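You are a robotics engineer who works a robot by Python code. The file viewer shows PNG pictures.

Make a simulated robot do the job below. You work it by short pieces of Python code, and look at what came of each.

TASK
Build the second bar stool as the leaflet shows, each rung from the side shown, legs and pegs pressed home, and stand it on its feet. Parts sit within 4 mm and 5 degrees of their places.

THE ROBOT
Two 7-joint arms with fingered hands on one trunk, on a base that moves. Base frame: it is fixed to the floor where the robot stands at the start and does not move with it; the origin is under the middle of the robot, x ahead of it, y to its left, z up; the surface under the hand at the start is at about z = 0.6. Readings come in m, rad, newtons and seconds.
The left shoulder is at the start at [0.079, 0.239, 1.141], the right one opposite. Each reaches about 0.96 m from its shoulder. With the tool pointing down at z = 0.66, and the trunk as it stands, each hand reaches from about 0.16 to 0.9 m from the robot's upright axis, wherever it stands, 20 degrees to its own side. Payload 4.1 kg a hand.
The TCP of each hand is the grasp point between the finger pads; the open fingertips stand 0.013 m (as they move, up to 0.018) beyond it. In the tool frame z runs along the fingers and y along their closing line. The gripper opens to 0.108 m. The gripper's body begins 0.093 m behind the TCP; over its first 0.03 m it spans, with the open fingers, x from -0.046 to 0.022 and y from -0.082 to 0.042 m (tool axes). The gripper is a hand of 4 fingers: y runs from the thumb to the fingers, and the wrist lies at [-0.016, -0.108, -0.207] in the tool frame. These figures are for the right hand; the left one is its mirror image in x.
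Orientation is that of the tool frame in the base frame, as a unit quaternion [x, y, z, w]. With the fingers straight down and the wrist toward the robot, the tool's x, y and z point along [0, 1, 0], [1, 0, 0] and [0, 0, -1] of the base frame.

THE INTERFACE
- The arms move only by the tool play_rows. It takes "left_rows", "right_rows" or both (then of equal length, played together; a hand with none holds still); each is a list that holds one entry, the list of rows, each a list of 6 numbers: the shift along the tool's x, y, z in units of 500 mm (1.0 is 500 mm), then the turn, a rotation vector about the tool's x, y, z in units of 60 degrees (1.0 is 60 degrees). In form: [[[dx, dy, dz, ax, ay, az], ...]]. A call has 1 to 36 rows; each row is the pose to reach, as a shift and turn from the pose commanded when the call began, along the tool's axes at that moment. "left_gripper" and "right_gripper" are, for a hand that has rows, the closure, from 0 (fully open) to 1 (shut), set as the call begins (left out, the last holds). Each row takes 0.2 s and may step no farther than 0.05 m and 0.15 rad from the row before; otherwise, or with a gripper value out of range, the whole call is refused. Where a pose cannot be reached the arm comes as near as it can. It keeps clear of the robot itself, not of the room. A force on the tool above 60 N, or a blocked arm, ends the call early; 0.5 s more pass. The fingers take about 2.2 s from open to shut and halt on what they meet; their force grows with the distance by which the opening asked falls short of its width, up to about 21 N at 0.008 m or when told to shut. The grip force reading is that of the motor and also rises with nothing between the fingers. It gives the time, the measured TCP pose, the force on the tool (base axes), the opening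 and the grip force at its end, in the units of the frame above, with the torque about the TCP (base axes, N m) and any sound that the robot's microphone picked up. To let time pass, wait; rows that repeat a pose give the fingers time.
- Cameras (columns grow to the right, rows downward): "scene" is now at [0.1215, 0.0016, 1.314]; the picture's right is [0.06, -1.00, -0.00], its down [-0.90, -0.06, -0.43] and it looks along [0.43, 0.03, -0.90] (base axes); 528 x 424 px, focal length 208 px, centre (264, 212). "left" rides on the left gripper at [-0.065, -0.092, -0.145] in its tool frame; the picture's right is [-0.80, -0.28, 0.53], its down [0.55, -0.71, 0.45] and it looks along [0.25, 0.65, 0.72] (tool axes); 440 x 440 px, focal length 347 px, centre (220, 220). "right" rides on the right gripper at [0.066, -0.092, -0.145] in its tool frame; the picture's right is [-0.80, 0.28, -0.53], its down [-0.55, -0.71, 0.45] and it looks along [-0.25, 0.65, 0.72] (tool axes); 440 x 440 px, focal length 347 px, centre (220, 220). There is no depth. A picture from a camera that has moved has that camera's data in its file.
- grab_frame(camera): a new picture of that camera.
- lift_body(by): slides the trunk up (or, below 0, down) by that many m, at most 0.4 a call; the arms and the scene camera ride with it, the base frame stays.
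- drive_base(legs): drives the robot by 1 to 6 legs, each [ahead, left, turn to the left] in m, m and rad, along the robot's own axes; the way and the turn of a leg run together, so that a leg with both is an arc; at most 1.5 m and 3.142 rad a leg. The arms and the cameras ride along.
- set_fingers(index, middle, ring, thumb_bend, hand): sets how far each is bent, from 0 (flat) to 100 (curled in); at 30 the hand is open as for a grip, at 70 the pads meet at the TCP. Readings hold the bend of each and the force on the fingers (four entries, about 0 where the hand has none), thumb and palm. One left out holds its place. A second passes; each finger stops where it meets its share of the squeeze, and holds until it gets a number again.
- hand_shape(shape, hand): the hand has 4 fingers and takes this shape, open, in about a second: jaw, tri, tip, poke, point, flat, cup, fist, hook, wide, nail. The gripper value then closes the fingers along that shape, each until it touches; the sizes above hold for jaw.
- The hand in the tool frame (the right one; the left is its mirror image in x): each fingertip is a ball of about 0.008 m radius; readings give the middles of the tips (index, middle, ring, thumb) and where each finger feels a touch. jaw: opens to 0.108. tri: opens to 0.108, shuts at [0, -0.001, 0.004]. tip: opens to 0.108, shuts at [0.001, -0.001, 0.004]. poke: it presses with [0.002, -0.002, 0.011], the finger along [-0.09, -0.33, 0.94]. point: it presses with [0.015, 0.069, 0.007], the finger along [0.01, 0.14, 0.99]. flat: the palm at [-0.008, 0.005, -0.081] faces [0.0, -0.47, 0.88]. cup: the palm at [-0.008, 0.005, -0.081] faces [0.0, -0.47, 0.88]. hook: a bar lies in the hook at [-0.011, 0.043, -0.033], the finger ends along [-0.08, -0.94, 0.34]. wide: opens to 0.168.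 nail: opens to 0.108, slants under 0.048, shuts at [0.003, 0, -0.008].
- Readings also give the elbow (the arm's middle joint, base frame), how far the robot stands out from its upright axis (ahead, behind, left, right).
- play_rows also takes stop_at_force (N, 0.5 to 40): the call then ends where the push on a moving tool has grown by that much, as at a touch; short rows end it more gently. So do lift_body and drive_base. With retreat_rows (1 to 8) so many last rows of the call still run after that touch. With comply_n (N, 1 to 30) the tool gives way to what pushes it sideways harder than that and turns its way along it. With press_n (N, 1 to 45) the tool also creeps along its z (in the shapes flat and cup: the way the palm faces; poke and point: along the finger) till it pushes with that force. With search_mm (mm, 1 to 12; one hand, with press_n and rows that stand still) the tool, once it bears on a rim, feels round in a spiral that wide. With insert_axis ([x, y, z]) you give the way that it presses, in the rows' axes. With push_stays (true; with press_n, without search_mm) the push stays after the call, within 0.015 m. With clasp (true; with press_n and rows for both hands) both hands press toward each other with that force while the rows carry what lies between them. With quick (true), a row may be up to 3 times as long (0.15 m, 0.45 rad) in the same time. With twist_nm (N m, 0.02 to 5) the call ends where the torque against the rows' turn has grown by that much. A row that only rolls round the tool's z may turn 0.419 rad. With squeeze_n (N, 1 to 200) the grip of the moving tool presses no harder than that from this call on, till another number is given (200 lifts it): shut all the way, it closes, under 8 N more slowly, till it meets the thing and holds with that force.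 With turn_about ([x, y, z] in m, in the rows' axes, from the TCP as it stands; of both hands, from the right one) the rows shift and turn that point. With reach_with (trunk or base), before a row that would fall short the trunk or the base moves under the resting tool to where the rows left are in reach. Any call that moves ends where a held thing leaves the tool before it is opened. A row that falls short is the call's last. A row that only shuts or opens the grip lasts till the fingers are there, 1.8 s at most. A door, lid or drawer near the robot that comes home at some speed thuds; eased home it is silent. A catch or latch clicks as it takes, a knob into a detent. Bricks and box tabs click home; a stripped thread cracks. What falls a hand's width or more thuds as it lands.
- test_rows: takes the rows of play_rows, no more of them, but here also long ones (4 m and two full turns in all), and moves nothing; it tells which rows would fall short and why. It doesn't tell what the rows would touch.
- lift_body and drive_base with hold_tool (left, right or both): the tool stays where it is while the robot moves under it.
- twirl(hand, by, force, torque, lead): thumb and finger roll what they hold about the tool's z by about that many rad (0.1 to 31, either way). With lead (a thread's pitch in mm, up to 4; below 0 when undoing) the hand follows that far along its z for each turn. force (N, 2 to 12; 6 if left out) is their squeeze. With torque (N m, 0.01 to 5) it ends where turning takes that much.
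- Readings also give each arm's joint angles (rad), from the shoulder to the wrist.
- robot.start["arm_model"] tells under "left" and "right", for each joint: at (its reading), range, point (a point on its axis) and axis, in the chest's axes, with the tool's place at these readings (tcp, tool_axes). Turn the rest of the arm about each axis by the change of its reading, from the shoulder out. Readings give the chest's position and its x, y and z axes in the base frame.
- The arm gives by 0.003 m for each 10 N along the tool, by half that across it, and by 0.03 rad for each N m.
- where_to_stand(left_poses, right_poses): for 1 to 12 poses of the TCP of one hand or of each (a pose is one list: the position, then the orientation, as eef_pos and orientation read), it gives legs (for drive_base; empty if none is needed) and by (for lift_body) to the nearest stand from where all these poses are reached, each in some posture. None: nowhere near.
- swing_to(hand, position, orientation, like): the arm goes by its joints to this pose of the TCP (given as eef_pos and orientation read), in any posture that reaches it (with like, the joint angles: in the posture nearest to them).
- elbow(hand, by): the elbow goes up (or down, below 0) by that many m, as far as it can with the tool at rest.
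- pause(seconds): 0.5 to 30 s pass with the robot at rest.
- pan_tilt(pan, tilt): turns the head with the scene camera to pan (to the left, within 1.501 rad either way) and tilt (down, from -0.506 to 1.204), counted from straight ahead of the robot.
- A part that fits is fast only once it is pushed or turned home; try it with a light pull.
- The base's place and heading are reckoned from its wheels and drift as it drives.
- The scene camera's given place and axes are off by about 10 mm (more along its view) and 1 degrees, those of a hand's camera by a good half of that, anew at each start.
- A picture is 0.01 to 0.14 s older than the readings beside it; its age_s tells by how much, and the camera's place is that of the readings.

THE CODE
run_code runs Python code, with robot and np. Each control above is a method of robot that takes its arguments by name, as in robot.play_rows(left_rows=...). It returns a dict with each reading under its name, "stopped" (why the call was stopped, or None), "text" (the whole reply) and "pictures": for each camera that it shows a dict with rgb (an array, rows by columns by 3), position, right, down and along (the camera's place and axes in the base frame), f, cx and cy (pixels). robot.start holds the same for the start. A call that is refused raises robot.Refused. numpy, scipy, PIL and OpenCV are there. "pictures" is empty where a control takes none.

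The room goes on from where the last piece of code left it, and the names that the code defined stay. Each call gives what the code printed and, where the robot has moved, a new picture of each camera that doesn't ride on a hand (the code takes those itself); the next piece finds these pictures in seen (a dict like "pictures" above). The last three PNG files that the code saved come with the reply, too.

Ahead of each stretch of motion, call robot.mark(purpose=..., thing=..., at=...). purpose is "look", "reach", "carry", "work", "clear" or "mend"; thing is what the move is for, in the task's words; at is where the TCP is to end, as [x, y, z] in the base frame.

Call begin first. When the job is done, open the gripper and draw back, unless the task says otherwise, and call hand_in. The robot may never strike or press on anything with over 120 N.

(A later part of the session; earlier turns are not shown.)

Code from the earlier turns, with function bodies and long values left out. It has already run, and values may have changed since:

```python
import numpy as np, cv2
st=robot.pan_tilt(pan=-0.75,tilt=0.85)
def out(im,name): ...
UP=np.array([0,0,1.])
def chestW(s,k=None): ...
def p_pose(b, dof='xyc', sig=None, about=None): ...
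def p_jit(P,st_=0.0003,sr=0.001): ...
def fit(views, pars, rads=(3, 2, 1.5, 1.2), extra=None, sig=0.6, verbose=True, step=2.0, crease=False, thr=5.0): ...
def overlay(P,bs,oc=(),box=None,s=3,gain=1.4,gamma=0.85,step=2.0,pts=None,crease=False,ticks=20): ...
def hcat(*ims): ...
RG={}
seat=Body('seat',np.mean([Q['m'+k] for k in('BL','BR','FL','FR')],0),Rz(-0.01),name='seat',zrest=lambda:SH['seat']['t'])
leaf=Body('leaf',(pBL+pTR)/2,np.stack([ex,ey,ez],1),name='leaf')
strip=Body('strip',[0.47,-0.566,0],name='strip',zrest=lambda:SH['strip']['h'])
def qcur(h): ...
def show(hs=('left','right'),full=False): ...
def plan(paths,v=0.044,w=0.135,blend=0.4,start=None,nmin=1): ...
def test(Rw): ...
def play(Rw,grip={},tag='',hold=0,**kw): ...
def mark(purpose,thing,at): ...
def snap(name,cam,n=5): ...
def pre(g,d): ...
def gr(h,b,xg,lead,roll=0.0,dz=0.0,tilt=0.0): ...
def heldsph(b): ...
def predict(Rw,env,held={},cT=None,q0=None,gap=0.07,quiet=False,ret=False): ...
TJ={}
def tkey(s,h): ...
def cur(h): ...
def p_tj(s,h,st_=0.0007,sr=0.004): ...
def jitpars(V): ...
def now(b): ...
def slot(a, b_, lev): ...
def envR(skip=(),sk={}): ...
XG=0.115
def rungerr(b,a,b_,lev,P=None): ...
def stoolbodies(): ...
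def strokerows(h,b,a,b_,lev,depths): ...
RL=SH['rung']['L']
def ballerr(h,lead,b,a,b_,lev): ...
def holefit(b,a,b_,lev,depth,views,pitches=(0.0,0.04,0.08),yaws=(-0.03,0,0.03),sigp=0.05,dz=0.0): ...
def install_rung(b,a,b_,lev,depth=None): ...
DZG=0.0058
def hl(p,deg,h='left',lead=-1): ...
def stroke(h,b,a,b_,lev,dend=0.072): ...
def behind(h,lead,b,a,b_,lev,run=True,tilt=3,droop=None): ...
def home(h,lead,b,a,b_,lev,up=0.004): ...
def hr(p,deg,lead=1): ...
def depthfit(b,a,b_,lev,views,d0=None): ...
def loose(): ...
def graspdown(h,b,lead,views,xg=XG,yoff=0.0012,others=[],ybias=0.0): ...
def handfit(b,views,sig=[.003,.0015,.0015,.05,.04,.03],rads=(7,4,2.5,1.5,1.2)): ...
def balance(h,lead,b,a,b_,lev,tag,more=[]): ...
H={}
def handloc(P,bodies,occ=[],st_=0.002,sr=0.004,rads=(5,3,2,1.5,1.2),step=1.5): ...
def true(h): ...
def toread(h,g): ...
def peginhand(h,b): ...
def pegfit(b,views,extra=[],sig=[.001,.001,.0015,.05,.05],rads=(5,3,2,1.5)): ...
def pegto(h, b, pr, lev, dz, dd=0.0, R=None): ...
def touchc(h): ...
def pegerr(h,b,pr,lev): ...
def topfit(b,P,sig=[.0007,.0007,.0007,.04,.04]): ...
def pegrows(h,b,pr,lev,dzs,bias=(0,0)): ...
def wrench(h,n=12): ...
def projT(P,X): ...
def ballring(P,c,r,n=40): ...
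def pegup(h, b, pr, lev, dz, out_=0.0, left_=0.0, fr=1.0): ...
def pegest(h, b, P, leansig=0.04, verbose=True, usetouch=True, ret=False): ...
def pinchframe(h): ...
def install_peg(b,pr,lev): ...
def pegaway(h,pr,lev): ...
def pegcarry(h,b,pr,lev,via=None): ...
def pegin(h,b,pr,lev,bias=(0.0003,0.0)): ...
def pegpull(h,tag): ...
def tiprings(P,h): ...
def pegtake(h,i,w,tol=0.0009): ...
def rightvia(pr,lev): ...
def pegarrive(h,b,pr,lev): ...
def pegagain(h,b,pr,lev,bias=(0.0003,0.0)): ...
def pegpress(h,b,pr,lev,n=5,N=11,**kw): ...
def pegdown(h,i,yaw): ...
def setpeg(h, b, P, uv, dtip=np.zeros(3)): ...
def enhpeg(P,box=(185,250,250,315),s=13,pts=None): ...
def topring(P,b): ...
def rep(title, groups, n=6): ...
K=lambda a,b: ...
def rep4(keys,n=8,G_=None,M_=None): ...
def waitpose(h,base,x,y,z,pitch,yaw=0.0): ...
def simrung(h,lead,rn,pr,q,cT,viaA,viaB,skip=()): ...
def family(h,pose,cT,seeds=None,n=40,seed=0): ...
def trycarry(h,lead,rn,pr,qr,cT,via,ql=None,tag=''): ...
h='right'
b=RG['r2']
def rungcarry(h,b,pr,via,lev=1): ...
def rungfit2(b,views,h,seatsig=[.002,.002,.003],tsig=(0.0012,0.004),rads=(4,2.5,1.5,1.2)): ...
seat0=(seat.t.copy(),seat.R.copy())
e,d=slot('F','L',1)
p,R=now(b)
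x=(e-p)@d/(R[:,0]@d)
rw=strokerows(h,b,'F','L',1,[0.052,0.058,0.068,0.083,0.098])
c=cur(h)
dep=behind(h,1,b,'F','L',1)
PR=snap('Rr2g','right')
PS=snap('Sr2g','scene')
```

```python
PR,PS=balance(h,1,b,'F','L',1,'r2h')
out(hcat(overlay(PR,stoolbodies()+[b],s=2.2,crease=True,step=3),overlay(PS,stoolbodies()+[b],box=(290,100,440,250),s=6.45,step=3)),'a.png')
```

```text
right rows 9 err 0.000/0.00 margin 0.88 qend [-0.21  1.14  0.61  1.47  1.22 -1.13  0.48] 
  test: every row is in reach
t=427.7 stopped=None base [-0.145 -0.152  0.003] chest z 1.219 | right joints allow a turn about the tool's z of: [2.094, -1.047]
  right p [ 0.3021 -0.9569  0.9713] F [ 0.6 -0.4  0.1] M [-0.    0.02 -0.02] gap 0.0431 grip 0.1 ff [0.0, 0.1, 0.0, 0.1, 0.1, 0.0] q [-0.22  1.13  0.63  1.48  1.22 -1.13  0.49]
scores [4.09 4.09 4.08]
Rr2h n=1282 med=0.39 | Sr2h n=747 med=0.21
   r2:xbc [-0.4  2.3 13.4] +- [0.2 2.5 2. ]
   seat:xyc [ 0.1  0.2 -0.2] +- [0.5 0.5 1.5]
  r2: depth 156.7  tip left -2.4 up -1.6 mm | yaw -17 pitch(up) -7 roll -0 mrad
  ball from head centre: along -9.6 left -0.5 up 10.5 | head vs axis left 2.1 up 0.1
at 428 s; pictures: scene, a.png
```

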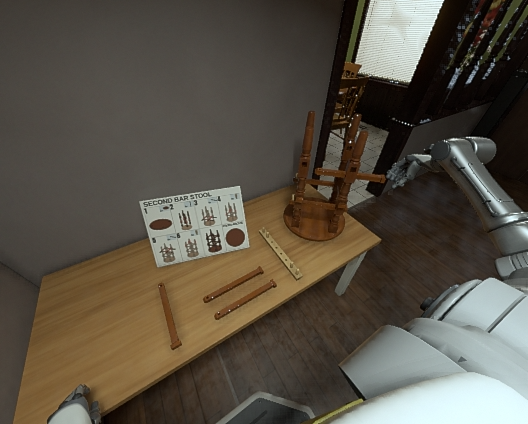

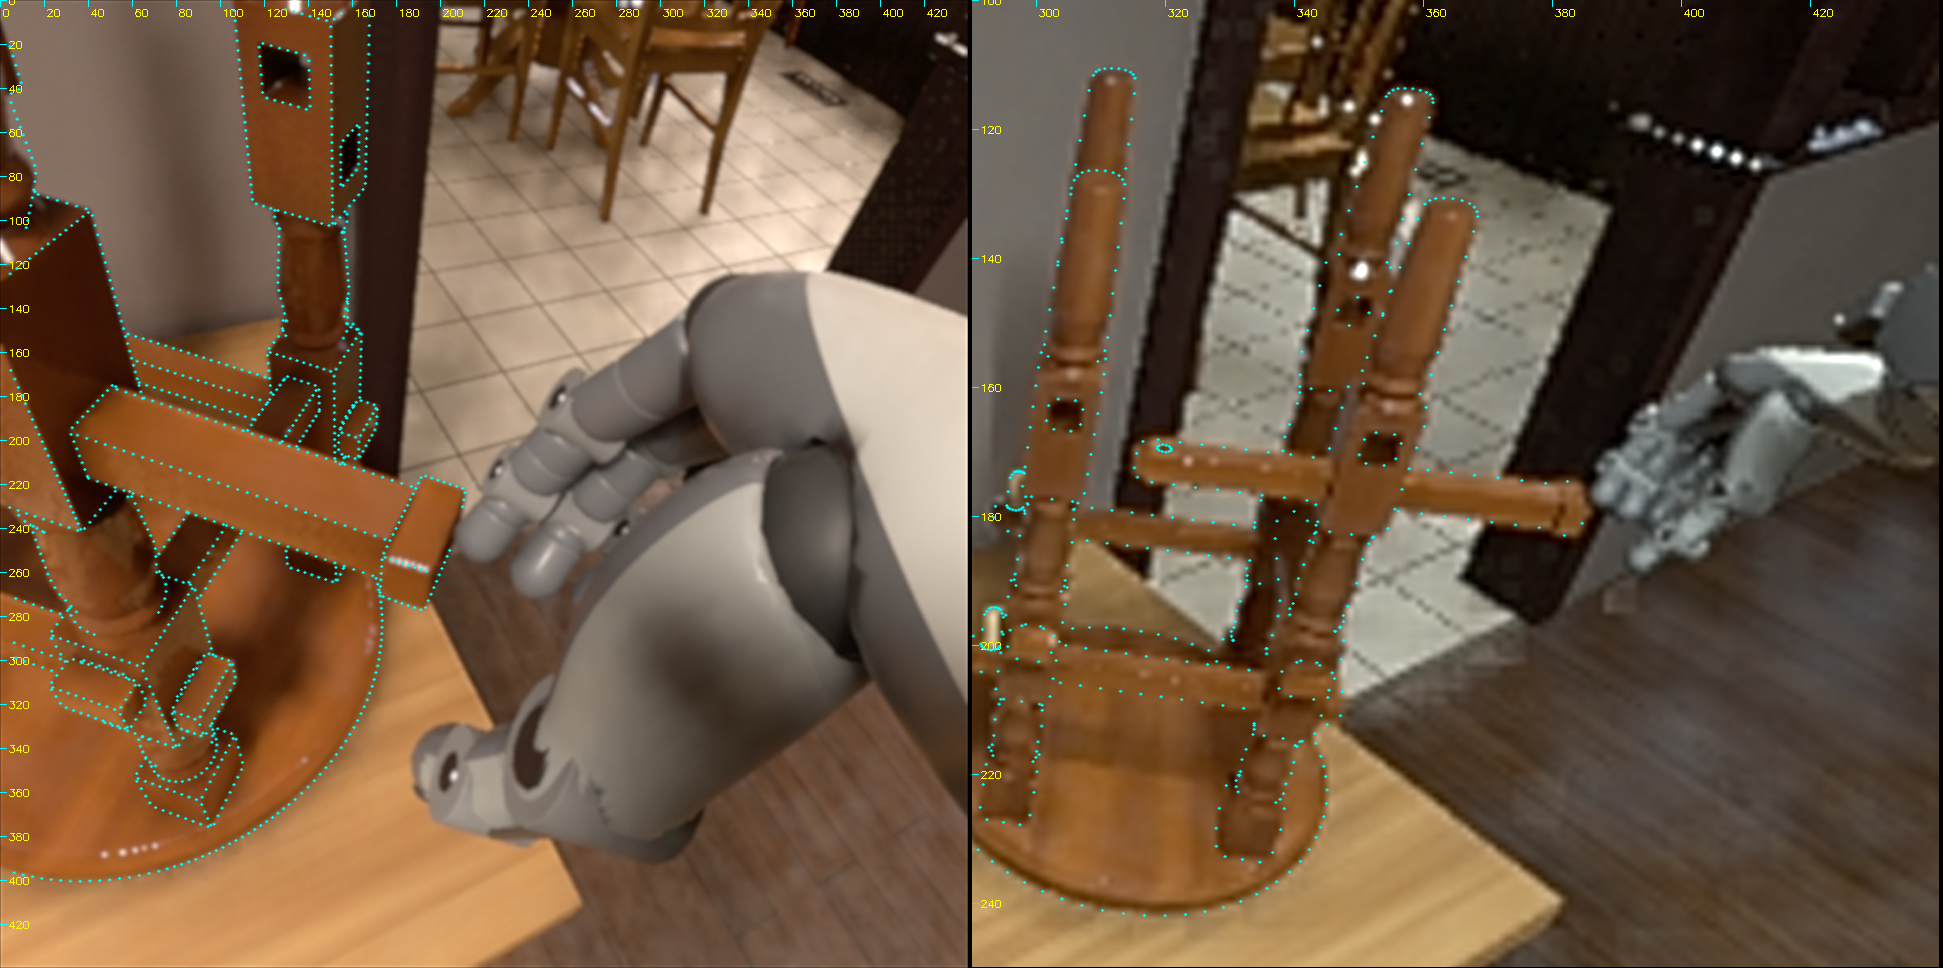

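```python
dep=home(h,1,b,'F','L',1)
PR=snap('Rr2i','right'); PS=snap('Sr2i','scene'); dep2=depthfit(b,'F','L',1,[PR,PS],d0=min(dep,RL))
out(hcat(overlay(PR,stoolbodies()+[b],s=2.2,crease=True,step=3),overlay(PS,stoolbodies()+[b],box=(270,100,420,250),s=6.45,step=3)),'a.png')
```

```text
right rows 10 err 0.000/0.00 margin 0.87 qend [-0.1   1.11  0.44  1.62  1.05 -1.13  0.73] FL:fing@9=0.006
t=432.8 stopped=stopped in row 10 (right hand): the force on the tool changed by as much as was asked; the commanded pose now lies on the row's line, as far along as the tool got base [-0.145 -0.152  0.003] chest z 1.220 | right_touch: [[0.0125, 0.0303, 0.0138], None, None, None] | right joints allow a turn about the tool's z of: [2.269, -1.571] | stopped in row 10 (right hand): the force on the tool changed by as much as was asked; the commanded pose now lies on the row's line, as far along as the tool got
  right p [ 0.3684 -0.8896  0.9749] F [-2.2 -1.7  0.5] M [-0.03 -0.03 -0.15] gap 0.0441 grip 0.0 ff [3.0, 0.0, 0.1, 0.1, 0.0, 0.1] q [-0.12  1.12  0.46  1.63  1.07 -1.13  0.73]
  depth by finger 0.2463 ball over edge 0.0062
Rr2i n=1670 med=0.41 | Sr2i n=731 med=0.20
   r2:xyz [2.7 0.3 0.2] +- [0.1 0.2 0.3]
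   seat:xyc [-0.3  0.1  0.4] +- [0.5 0.5 1.5]
  r2: depth 249.0  tip left 0.3 up -0.4 mm | yaw 0 pitch(up) 0 roll 0 mrad
at 433 s; pictures: scene, a.png
```

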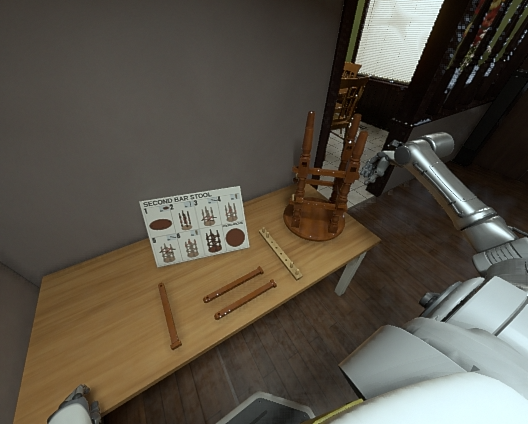

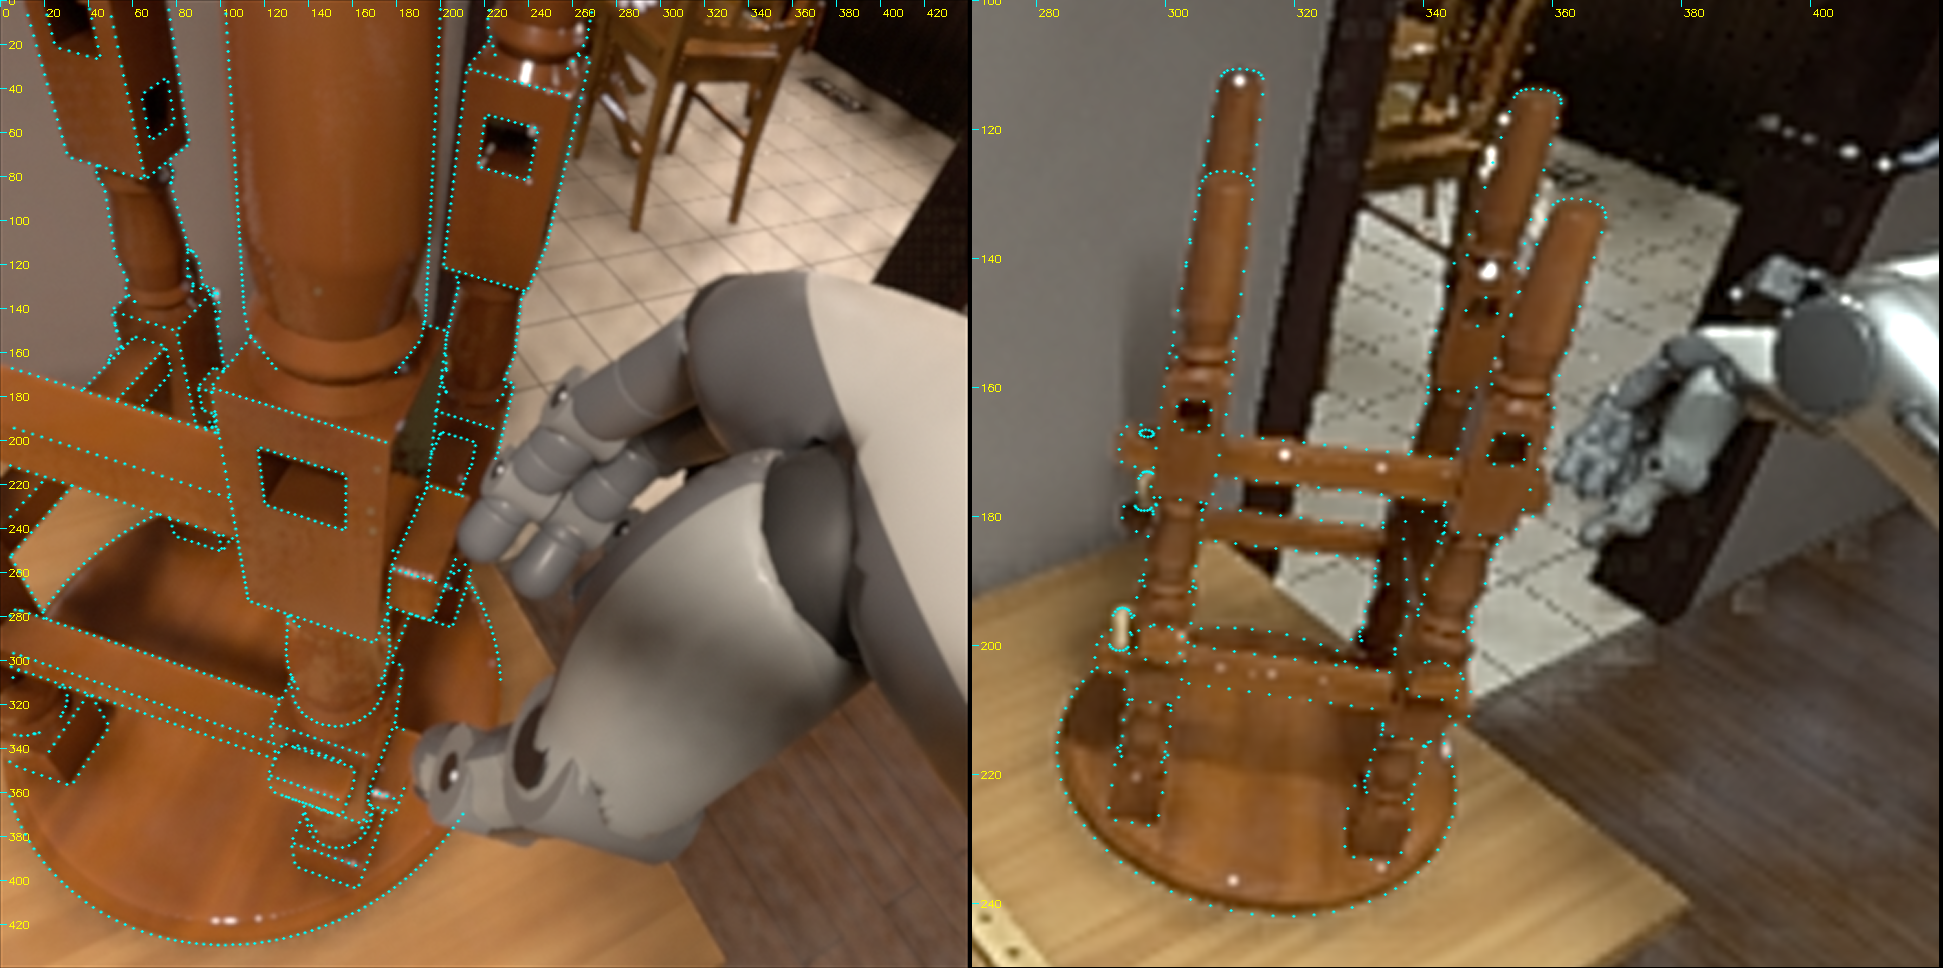

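```python
install_rung(b,'F','L',1,dep2)
c=cur(h); e,d=slot('F','L',1); b=RG['r7']; g7=gr(h,b,XG,-1,dz=DZG); gp=pre(g7,0.05); cT=chestW(st)
def hm(p,deg): return hl(p,deg,'right',-1)
for nm,via in (('1',[hr((0.24,-0.88,0.93),60),hr((0.28,-0.60,0.80),100),hr((0.38,-0.25,0.73),155)]),('2',[hr((0.24,-0.88,0.95),65),hr((0.30,-0.60,0.86),115),hr((0.40,-0.25,0.75),165)])):
    Rw=plan({h:[(c[0]-d*0.05,c[1])]+via+[pre(gp,0.02),gp]}); qe,W=predict(Rw,envR(('r7',)),{},gap=0.04,ret=True); test(Rw)
    for n2,v in (('a',[hm((0.38,-0.25,0.76),-15),hm((0.27,-0.55,0.92),-38),hm((0.26,-0.70,0.995),-43)]),('b',[hm((0.38,-0.25,0.80),-10),hm((0.28,-0.55,0.97),-30),hm((0.26,-0.70,1.0),-43)]),('c',[hm((0.36,-0.30,0.72),-25),hm((0.24,-0.60,0.85),-43),hm((0.25,-0.70,0.98),-43)])):
        trycarry(h,-1,'r7','FR',qe[h],cT,v,ql=qcur('left'),tag='  '+n2)
```

```text
right rows 27 err 0.000/0.00 margin 0.28 qend [ 0.76  0.17 -0.98  1.17  1.16 -0.96 -0.76] FL:fing@0=0.029 FL1:fing@0=0.016
  test: every row is in reach
  a carry m 0.16 [-0.44  1.59  0.42  1.73  2.11 -1.12 -0.89] ins m 0.31 [-0.4   1.54  0.37  1.66  1.88 -0.85 -1.12] 
  b carry m 0.18 [-0.4   1.55  0.42  1.74  2.05 -1.16 -0.86] ins m 0.34 [-0.39  1.53  0.37  1.66  1.86 -0.87 -1.12] 
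  c carry m 0.25 [-0.53  1.68  0.42  1.71  2.2  -1.04 -0.95] ins m 0.29 [-0.41  1.55  0.37  1.66  1.88 -0.85 -1.12] 
  right rows 27 err 0.000/0.00 margin 0.27 qend [ 0.74  0.16 -0.94  1.17  1.13 -0.99 -0.77] FL:fing@0=0.030 FL1:fing@0=0.016
  test: every row is in reach
  a carry m 0.16 [-0.36  1.51  0.43  1.74  2.01 -1.2  -0.84] ins m 0.37 [-0.38  1.51  0.38  1.66  1.84 -0.88 -1.11] 
  b carry m 0.18 [-0.32  1.46  0.44  1.75  1.96 -1.26 -0.81] ins m 0.42 [-0.36  1.49  0.38  1.66  1.81 -0.91 -1.1 ] 
  c carry m 0.25 [-0.48  1.63  0.42  1.72  2.15 -1.08 -0.92] ins m 0.30 [-0.4   1.55  0.37  1.66  1.88 -0.85 -1.12]
at 433 s; pictures: scene
```

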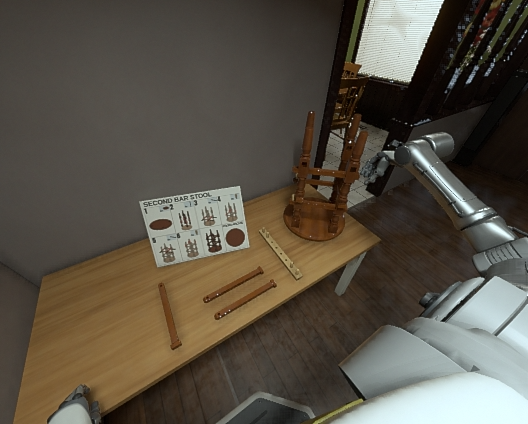

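```python
via=[hr((0.24,-0.88,0.93),60),hr((0.28,-0.60,0.80),100),hr((0.38,-0.25,0.73),155)]
Rw=plan({h:[(c[0]-d*0.05,c[1])]+via+[pre(gp,0.02),gp]})
mark('reach','rung',gp[0]); play(Rw,grip={h:0.66},tag='over r7'); show((h,),full=True)
PR=snap('Rr7','right'); PS=snap('Sr7','scene')
out(hcat(overlay(PR,loose(),s=2.2),overlay(PS,stoolbodies()+loose(),box=(130,100,390,360),s=3.72,step=3)),'a.png')
```

```text
t=439.1 stopped=None base [-0.145 -0.152  0.003] chest z 1.218 | right joints allow a turn about the tool's z of: [1.222, -0.698]
  right p [ 0.4432 -0.0632  0.6653] F [ 1.2 -0.3  0.2] M [0.   0.   0.02] gap 0.0346 grip 0.2 ff [0.0, 0.0, 0.1, 0.0, 0.0, 0.0] q [ 0.74  0.18 -0.96  1.22  1.12 -0.98 -0.74]
     tips [[0.0096, 0.026, 0.0035], [-0.0094, 0.0259, 0.0048], [-0.0279, 0.0273, 0.001], [-0.0021, -0.0257, 0.0034]] bend [56.0, 56.0, 56.0, 57.0]
at 439 s; pictures: scene, a.png
```

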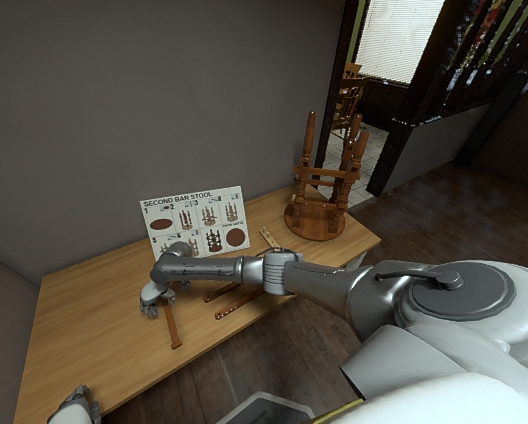

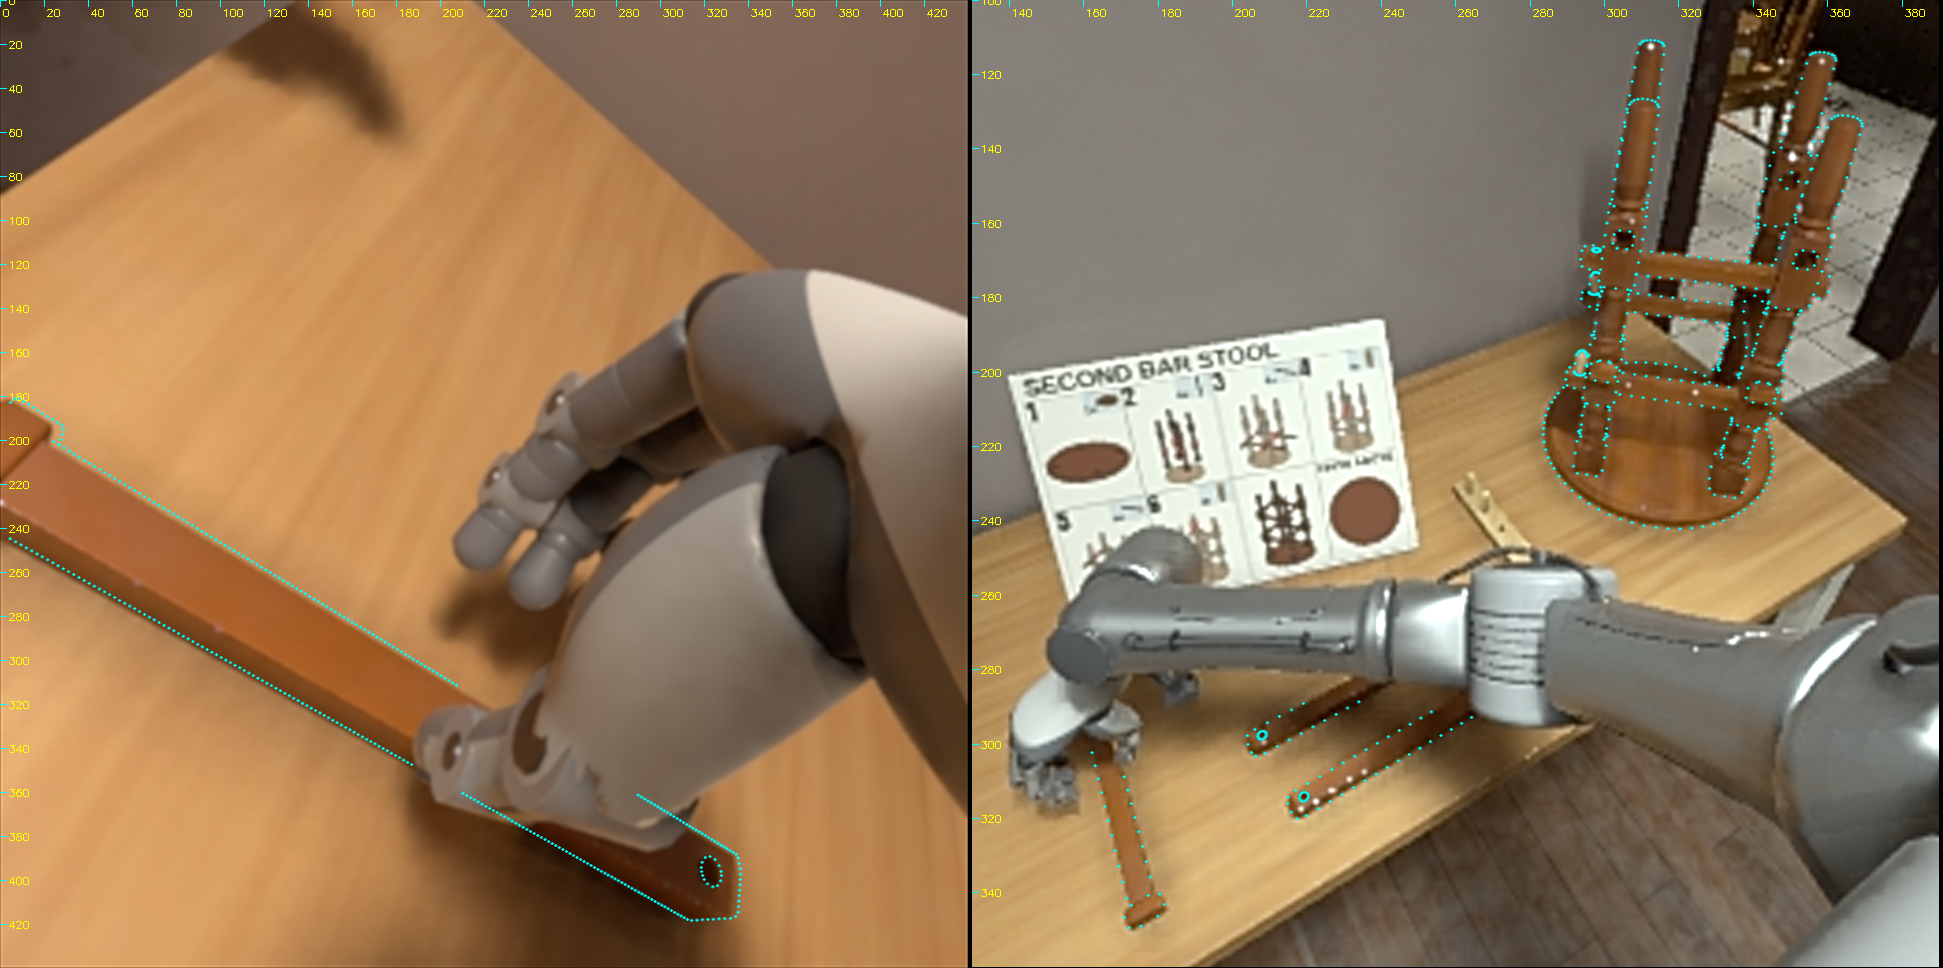

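```python
g=graspdown(h,b,-1,[PR,PS],yoff=0.0012)
def rungcheck(h,b,others=[]):
    P=snap(h[0].upper()+b.name+'b',h); V=[(P,[b]+others,[])]; fit(V,[p_pose(b,'xyc',sig=[.002,.002,.01],about=[0.115,0,0])]+jitpars(V),rads=(4,2.5,1.5,1.2),crease=True)
    tp,tR=true(h); p,R=b.pose(); o=tR.T@(p+R[:,0]*XG-tp); print('rung centre in tool',(o*1000).round(1),'axis',(tR.T@R[:,0]).round(3)); return o,P
def rungclose(h,b,o,others=[]):
    c=cur(h); dy=o[1]+0.0012; dy=dy if abs(dy)>0.001 else 0; dz=DZG-0.0003-o[2]; dz=dz if abs(dz)>0.001 else 0; g_=(c[0]+c[1][:,1]*dy+UP*dz,c[1])
    play({h:[g_]*5},grip={h:1.0},tag='grip '+b.name); show((h,),full=True)
    P=snap(h[0].upper()+b.name+'c',h); V=[(P,[b]+others,[])]; fit(V,[p_pose(b,'xyc',sig=[.001,.002,.03],about=[0.115,0,0])]+jitpars(V),rads=(7,4,2.5,1.5,1.2),crease=True)
    p,R=b.pose(); tp,tR=true(h); b.t=tR.T@(p-tp); b.R=tR.T@R; b.parent=h; b.zrest=None; H[h]=heldsph(b)
    print('in hand',b.t+b.R[:,0]*0.115,'axis',b.R[:,0]); out(overlay(P,loose()+[b],box=(0,100,440,440),s=2.6,gain=1.6),'a.png')
o,PR=rungcheck(h,b)
if abs(o[1])<0.005 and np.linalg.norm(st[h+'_ft_force'])<2.5: rungclose(h,b,o)
```

```text
Rr7 n=261 med=0.10 | Sr7 n=43 med=0.12
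   r7:xyc [-1.4 -1.   1.2] +- [0.6 0.6 3.5]
  right rows 5 err 0.000/0.00 margin 0.50 qend [ 0.75  0.1  -0.97  0.99  1.2  -0.9  -0.91] 
t=440.5 stopped=None base [-0.145 -0.152  0.003] chest z 1.218 | right joints allow a turn about the tool's z of: [1.047, -0.349]
  right p [ 0.4458 -0.0638  0.6139] F [-0.4 -0.6 -0.2] M [ 0.   -0.02 -0.01] gap 0.0346 grip 0.0 ff [0.0, 0.0, 0.0, 0.0, 0.0, 0.0] q [ 0.74  0.11 -0.97  1.    1.18 -0.9  -0.9 ]
  TCP over table 0.0144 miss [ 0.001  -0.0002 -0.0011]
Rr7b n=447 med=0.11
   r7:xyc [1.3 0.2 2.8] +- [0.7 0.7 3.8]
rung centre in tool [-0.4 -0.8  5.2] axis [-1.     0.003  0.001]
t=442.8 stopped=None base [-0.145 -0.152  0.003] chest z 1.218 | left_mean force: [-0.12, -0.09, 0.02] | right_mean force: [-0.01, 0.03, 0.02] | right_touch: [[0.0102, 0.0092, 0.0043], [-0.0103, 0.0091, 0.0036], [-0.027, 0.008, -0.0007], [0.0004, -0.0118, 0.0026]] | right joints allow a turn about the tool's z of: [1.047, -0.349]
  right p [ 0.4458 -0.064   0.6139] F [0.4 0.2 1.4] M [-0.02  0.03  0.02] gap 0.0133 grip 21.0 ff [11.6, 5.1, 3.5, 0.0, 20.4, 0.0] q [ 0.74  0.11 -0.97  1.    1.18 -0.9  -0.9 ]
     tips [[0.0097, 0.0143, 0.0038], [-0.0101, 0.0149, 0.0038], [-0.0262, 0.0145, 0.0008], [-0.0004, -0.0172, 0.003]] bend [65.0, 65.0, 66.0, 63.0]
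Rr7c n=451 med=0.09
   r7:xyc [ -0.2  -0.4 -27. ] +- [0.6 0.7 4.1]
in hand [ 0.0001 -0.0011  0.005 ] axis [-0.9997 -0.0247  0.0021]
at 443 s; pictures: scene, a.png
```

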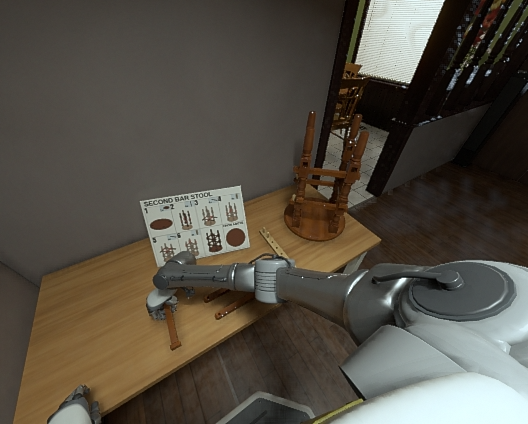

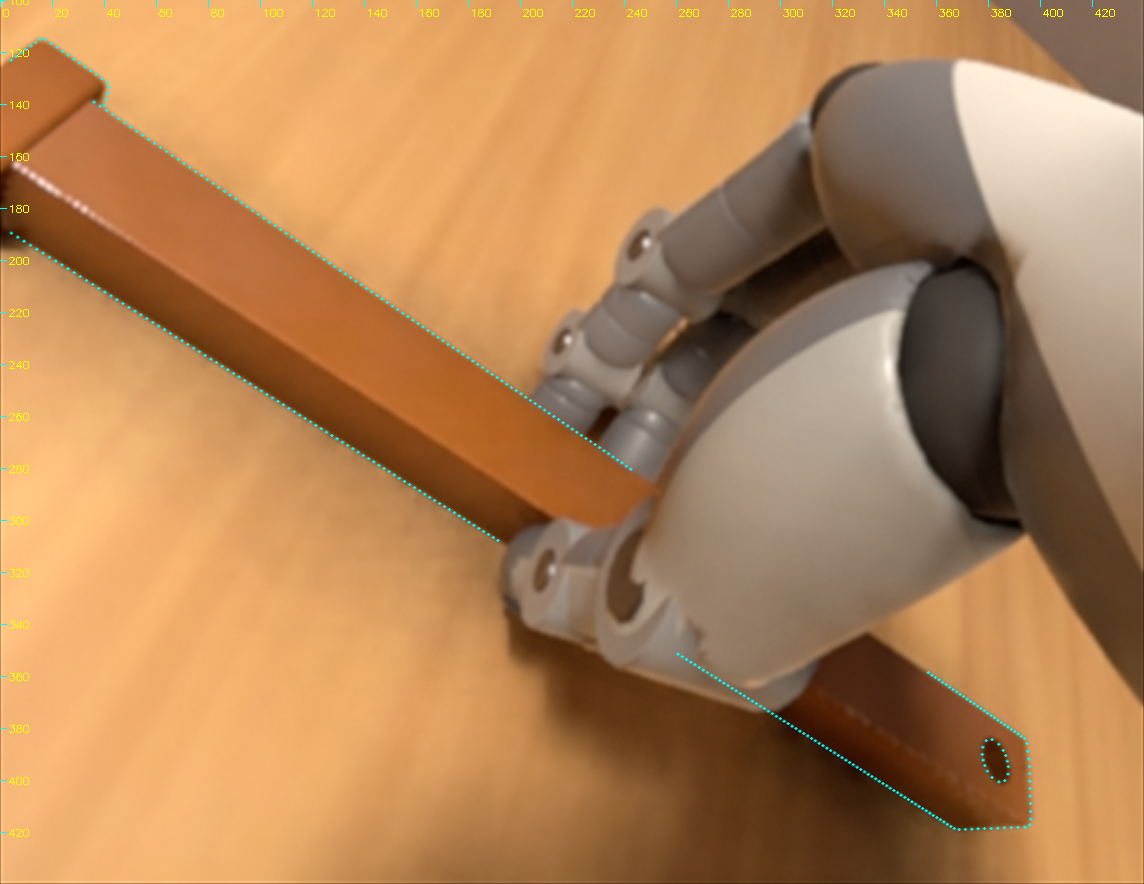

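```python
Rw=rungcarry(h,b,'FR',[hm((0.38,-0.27,0.75),-15),hm((0.27,-0.56,0.91),-36)]); qe,W=predict(Rw,envR(),H,gap=0.02,ret=True); t_=test(Rw); print(W[h]['Q'][::3].round(2))
bad=[k for k,v in W[h]['worst'].items() if v[0]<0.015 and not(v[1]=='held' and v[2]>=len(Rw[h])-3) and v[2]>0]
print(bad)
if not bad and W[h]['err']<0.002:
    mark('carry','rung',Rw[h][-1][0]); play(Rw,tag='carry r7'); show((h,),full=True)
    PR=snap('Rr7d','right'); PS=snap('Sr7d','scene')
    handfit(b,[PR]); rungerr(b,'F','R',1)
    out(hcat(overlay(PR,stoolbodies()+[b],s=2.2,crease=True,step=3),overlay(PS,stoolbodies()+[b],box=(270,100,420,250),s=6.45,step=3)),'a.png')
```

```text
right rows 23 err 0.000/0.00 margin 0.21 qend [-0.37  1.56  0.39  1.71  2.08 -1.17 -0.9 ] FL:held@22=0.003 FL1:held@22=0.023
  test: every row is in reach
[[ 0.75  0.11 -0.96  1.01  1.19 -0.91 -0.89]
 [ 0.71  0.24 -0.94  1.32  1.11 -1.01 -0.69]
 [ 0.53  0.53 -0.85  1.76  1.03 -1.08 -0.47]
 [ 0.36  0.8  -0.69  2.06  1.07 -1.1  -0.35]
 [ 0.16  1.09 -0.45  2.25  1.22 -1.04 -0.3 ]
 [-0.18  1.41 -0.08  2.3   1.52 -0.88 -0.39]
 [-0.52  1.5   0.4   2.09  1.89 -0.97 -0.67]
 [-0.44  1.54  0.46  1.76  2.06 -1.17 -0.87]]
[]
t=448.7 stopped=None base [-0.145 -0.152  0.003] chest z 1.217 | right_touch: [[0.0104, 0.0092, 0.0041], [-0.0095, 0.0083, 0.004], [-0.0272, 0.0081, 0.0003], [-0.0004, -0.0109, 0.003]] | right joints allow a turn about the tool's z of: [3.84, -2.443]
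  right p [ 0.306  -0.7541  1.0001] F [-0.1  0.5 -0.2] M [-0.04 -0.05 -0.01] gap 0.0129 grip 21.3 ff [12.1, 5.0, 3.9, 0.1, 21.0, 0.1] q [-0.33  1.5   0.42  1.74  2.   -1.23 -0.84]
     tips [[0.0097, 0.0143, 0.0038], [-0.0101, 0.0149, 0.0038], [-0.0277, 0.0131, 0.0005], [-0.0003, -0.0161, 0.003]] bend [65.0, 65.0, 66.0, 64.0]
Rr7d n=465 med=0.10
   r7:xyzabc [ -0.3  -0.    0.4 -13.8  -6.7   5.6] +- [0.1 0.1 0.1 2.2 1.8 1.1]
r7 in hand [-0.0002 -0.0011  0.0054] axis [-0.9995 -0.0303 -0.0042] side [-0.0302  0.9994 -0.0154]
  r7: depth -11.6  tip left 3.8 up 0.1 mm | yaw -4 pitch(up) 7 roll 10 mrad
at 449 s; pictures: scene, a.png
```

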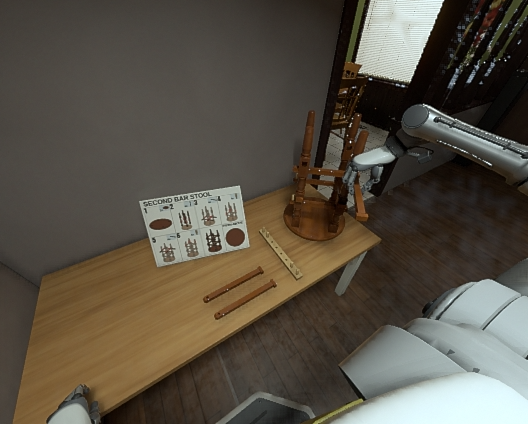

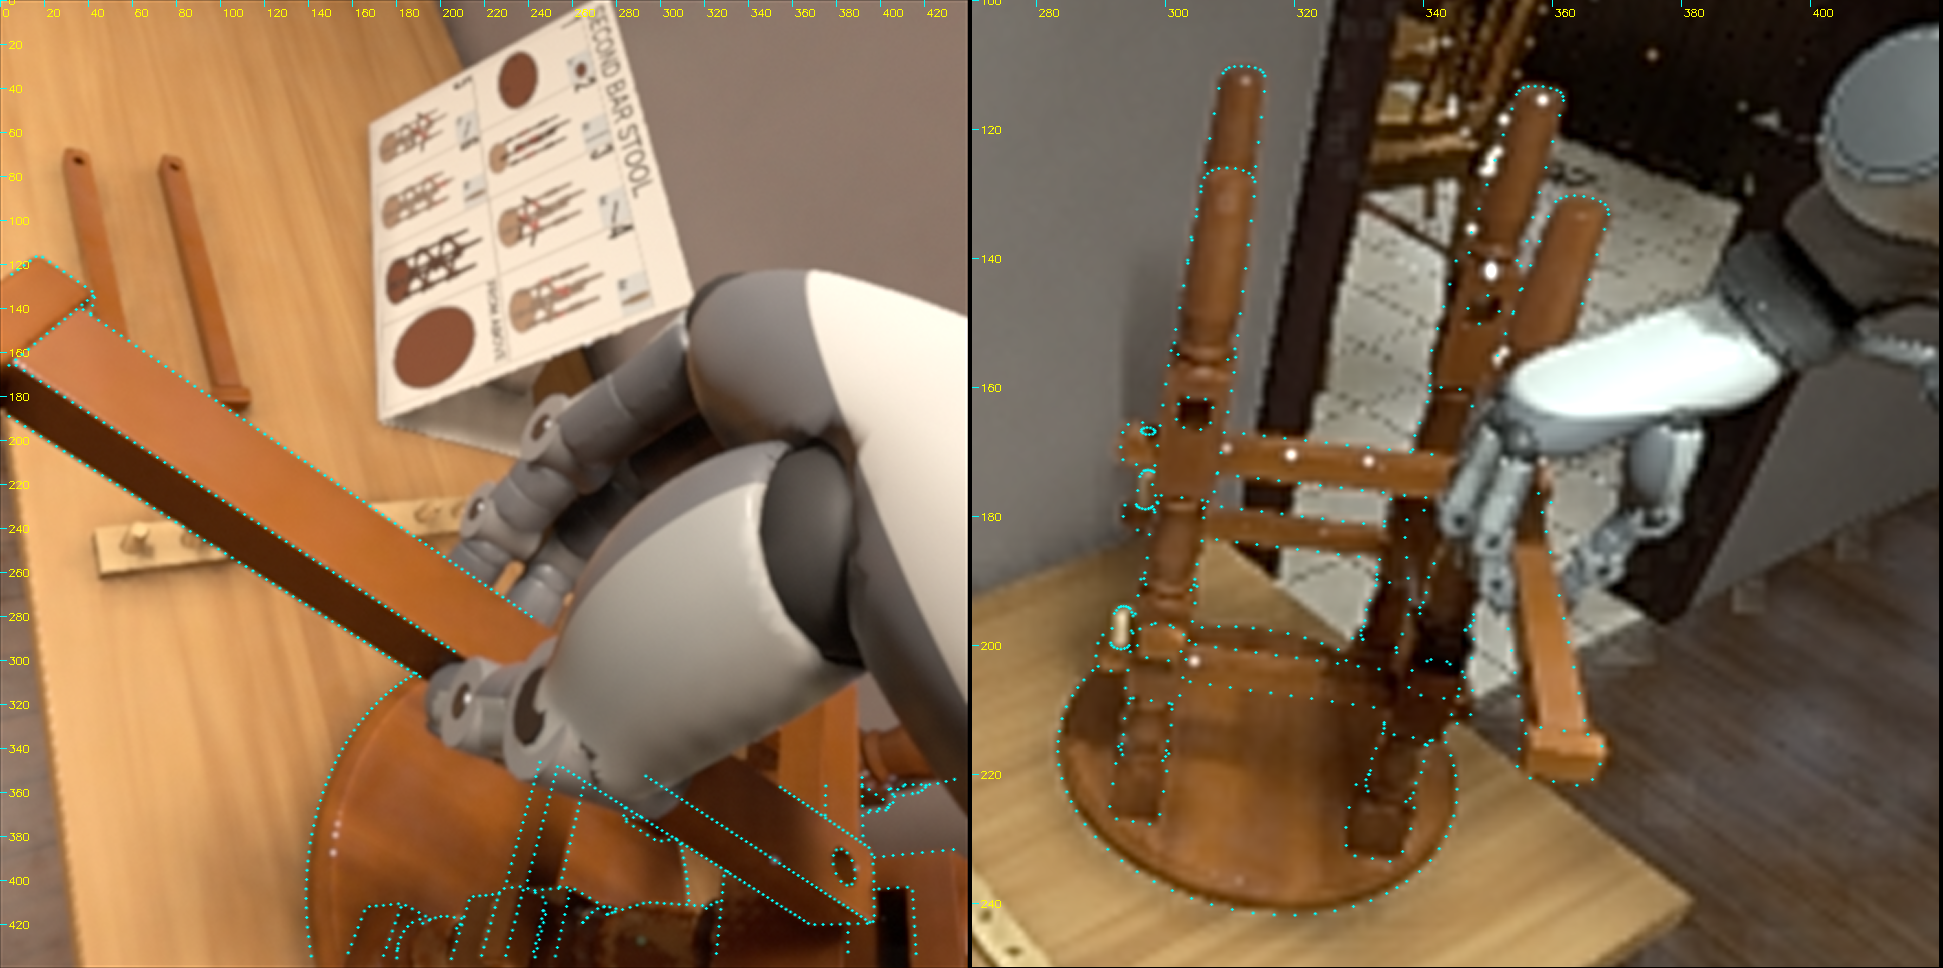

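```python
def rungfit2(b,views,h,seatsig=[.002,.002,.003],tsig=(0.0012,0.004),rads=(4,2.5,1.5,1.2),extra=[]):
    V=[(P,[b]+stoolbodies()+extra,[leaf]) for P in views]; PSs=[P for P in views if P['cam']=='scene']
    fit(V,[p_pose(b,'xyzabc',sig=[.001,.0007,.0007,.02,.01,.01],about=[0.115,0,0]),p_pose(seat,'xyc',sig=seatsig),p_tj(views[0]['state'],h,*tsig)]+[p_jit(P,0.0004,0.0007) for P in PSs],rads=rads,crease=True)
    print('  tool corr',np.round(np.array(TJ[tkey(views[0]['state'],h)])*1000,1))
rungfit2(b,[PR,PS],h,seatsig=[.001,.001,.002],extra=loose()+[strip]); rungerr(b,'F','R',1)
out(overlay(PR,stoolbodies()+[b],box=(260,310,440,440),s=8,crease=True,step=3,gain=2),'a.png')
```

```text
Rr7d n=1241 med=0.20 | Sr7d n=1051 med=0.18
   r7:xyzabc [ 0.   0.   0.   0.3 -0.2  0.1] +- [0.1 0.1 0.1 2.2 1.5 0.9]
   seat:xyc [ 0.7 -1.6  2.4] +- [0.3 0.2 0.9]
  tool corr [-1.5 -0.9 -2.   3.8  0.3  2.3]
  r7: depth -12.0  tip left 3.7 up 2.1 mm | yaw -8 pitch(up) 7 roll 6 mrad
at 449 s; pictures: a.png
```

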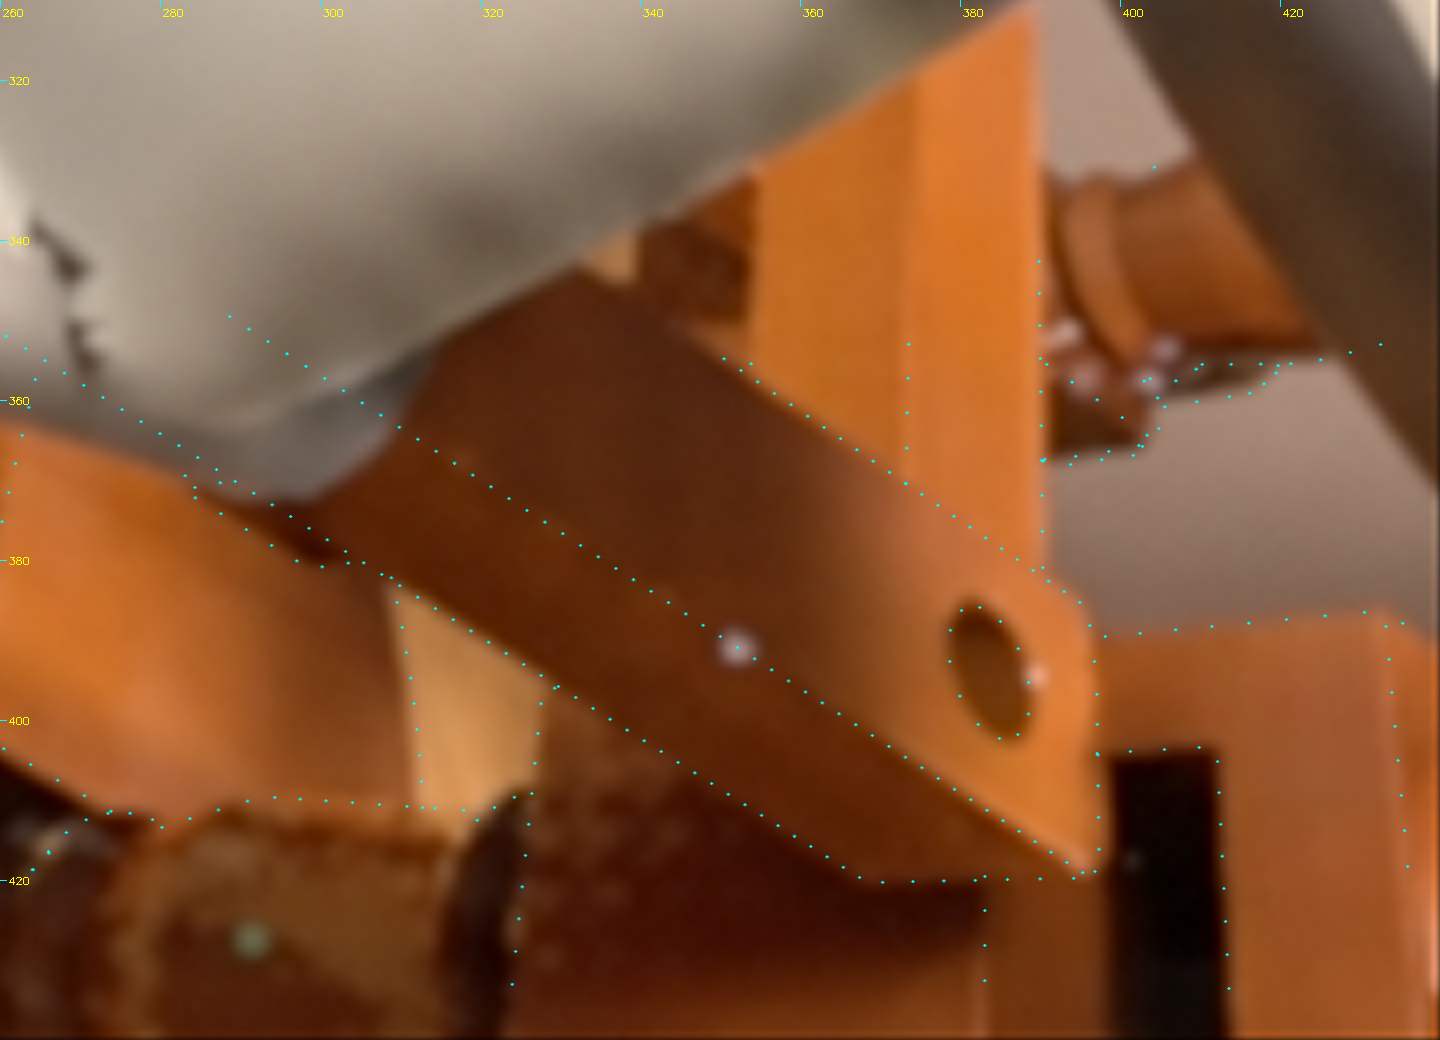

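```python
stroke(h,b,'F','R',1,0.072)
PR=snap('Rr7e','right'); PS=snap('Sr7e','scene'); handfit(b,[PR],sig=[.001,.001,.001,.03,.03,.03]); rungfit2(b,[PR,PS],h,seatsig=[.001,.001,.002],extra=loose()+[strip]); rungerr(b,'F','R',1)
out(hcat(overlay(PR,stoolbodies()+[b],s=2.2,crease=True,step=3),overlay(PS,stoolbodies()+[b],box=(270,100,420,250),s=6.45,step=3)),'a.png')
```

```text
r7: depth -12.0  tip left 3.7 up 2.1 mm | yaw -8 pitch(up) 7 roll 6 mrad
  right rows 8 err 0.000/0.00 margin 0.60 qend [ 0.22  1.46 -0.    1.34  1.96 -1.41 -1.01] FL:palm@7=0.015 FL1:fing@7=0.043
t=452.9 stopped=None base [-0.145 -0.152  0.003] chest z 1.215 | right_touch: [[0.0084, 0.0089, 0.0041], [-0.0082, 0.0086, 0.0037], [-0.0265, 0.0077, -0.0005], [-0.0006, -0.0108, 0.0035]] | right joints allow a turn about the tool's z of: [3.142, -2.094]
  right p [ 0.3652 -0.8158  1.0004] F [ 0.5 -0.5 -0.2] M [ 0.05 -0.01  0.  ] gap 0.013 grip 20.9 ff [12.1, 5.3, 3.7, 0.0, 20.9, 0.1] q [ 0.2   1.47  0.02  1.35  1.97 -1.41 -1.01]
  r7: depth 71.8  tip left 1.0 up -0.9 mm | yaw 2 pitch(up) -2 roll 8 mrad
Rr7e n=405 med=0.13
   r7:xyzabc [-0.1  0.1  0.3 -3.  -1.4 -7.6] +- [0.1 0.1 0.2 2.4 1.8 1.1]
r7 in hand [-0.0003 -0.001   0.0057] axis [-0.9997 -0.0228 -0.0057] side [-0.0227  0.9996 -0.0182]
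Rr7e n=1250 med=0.22 | Sr7e n=1047 med=0.17
   r7:xyzabc [ 0.   0.  -0.   0.6 -0.7 -0.1] +- [0.1 0.1 0.1 2.4 1.6 1. ]
   seat:xyc [ 0.3 -0.4 -0.2] +- [0.3 0.2 0.9]
  tool corr [-3.  -1.2  0.3  3.9  1.7  0.2]
  r7: depth 74.5  tip left 1.2 up -1.4 mm | yaw 9 pitch(up) -2 roll 6 mrad
at 453 s; pictures: scene, a.png
```

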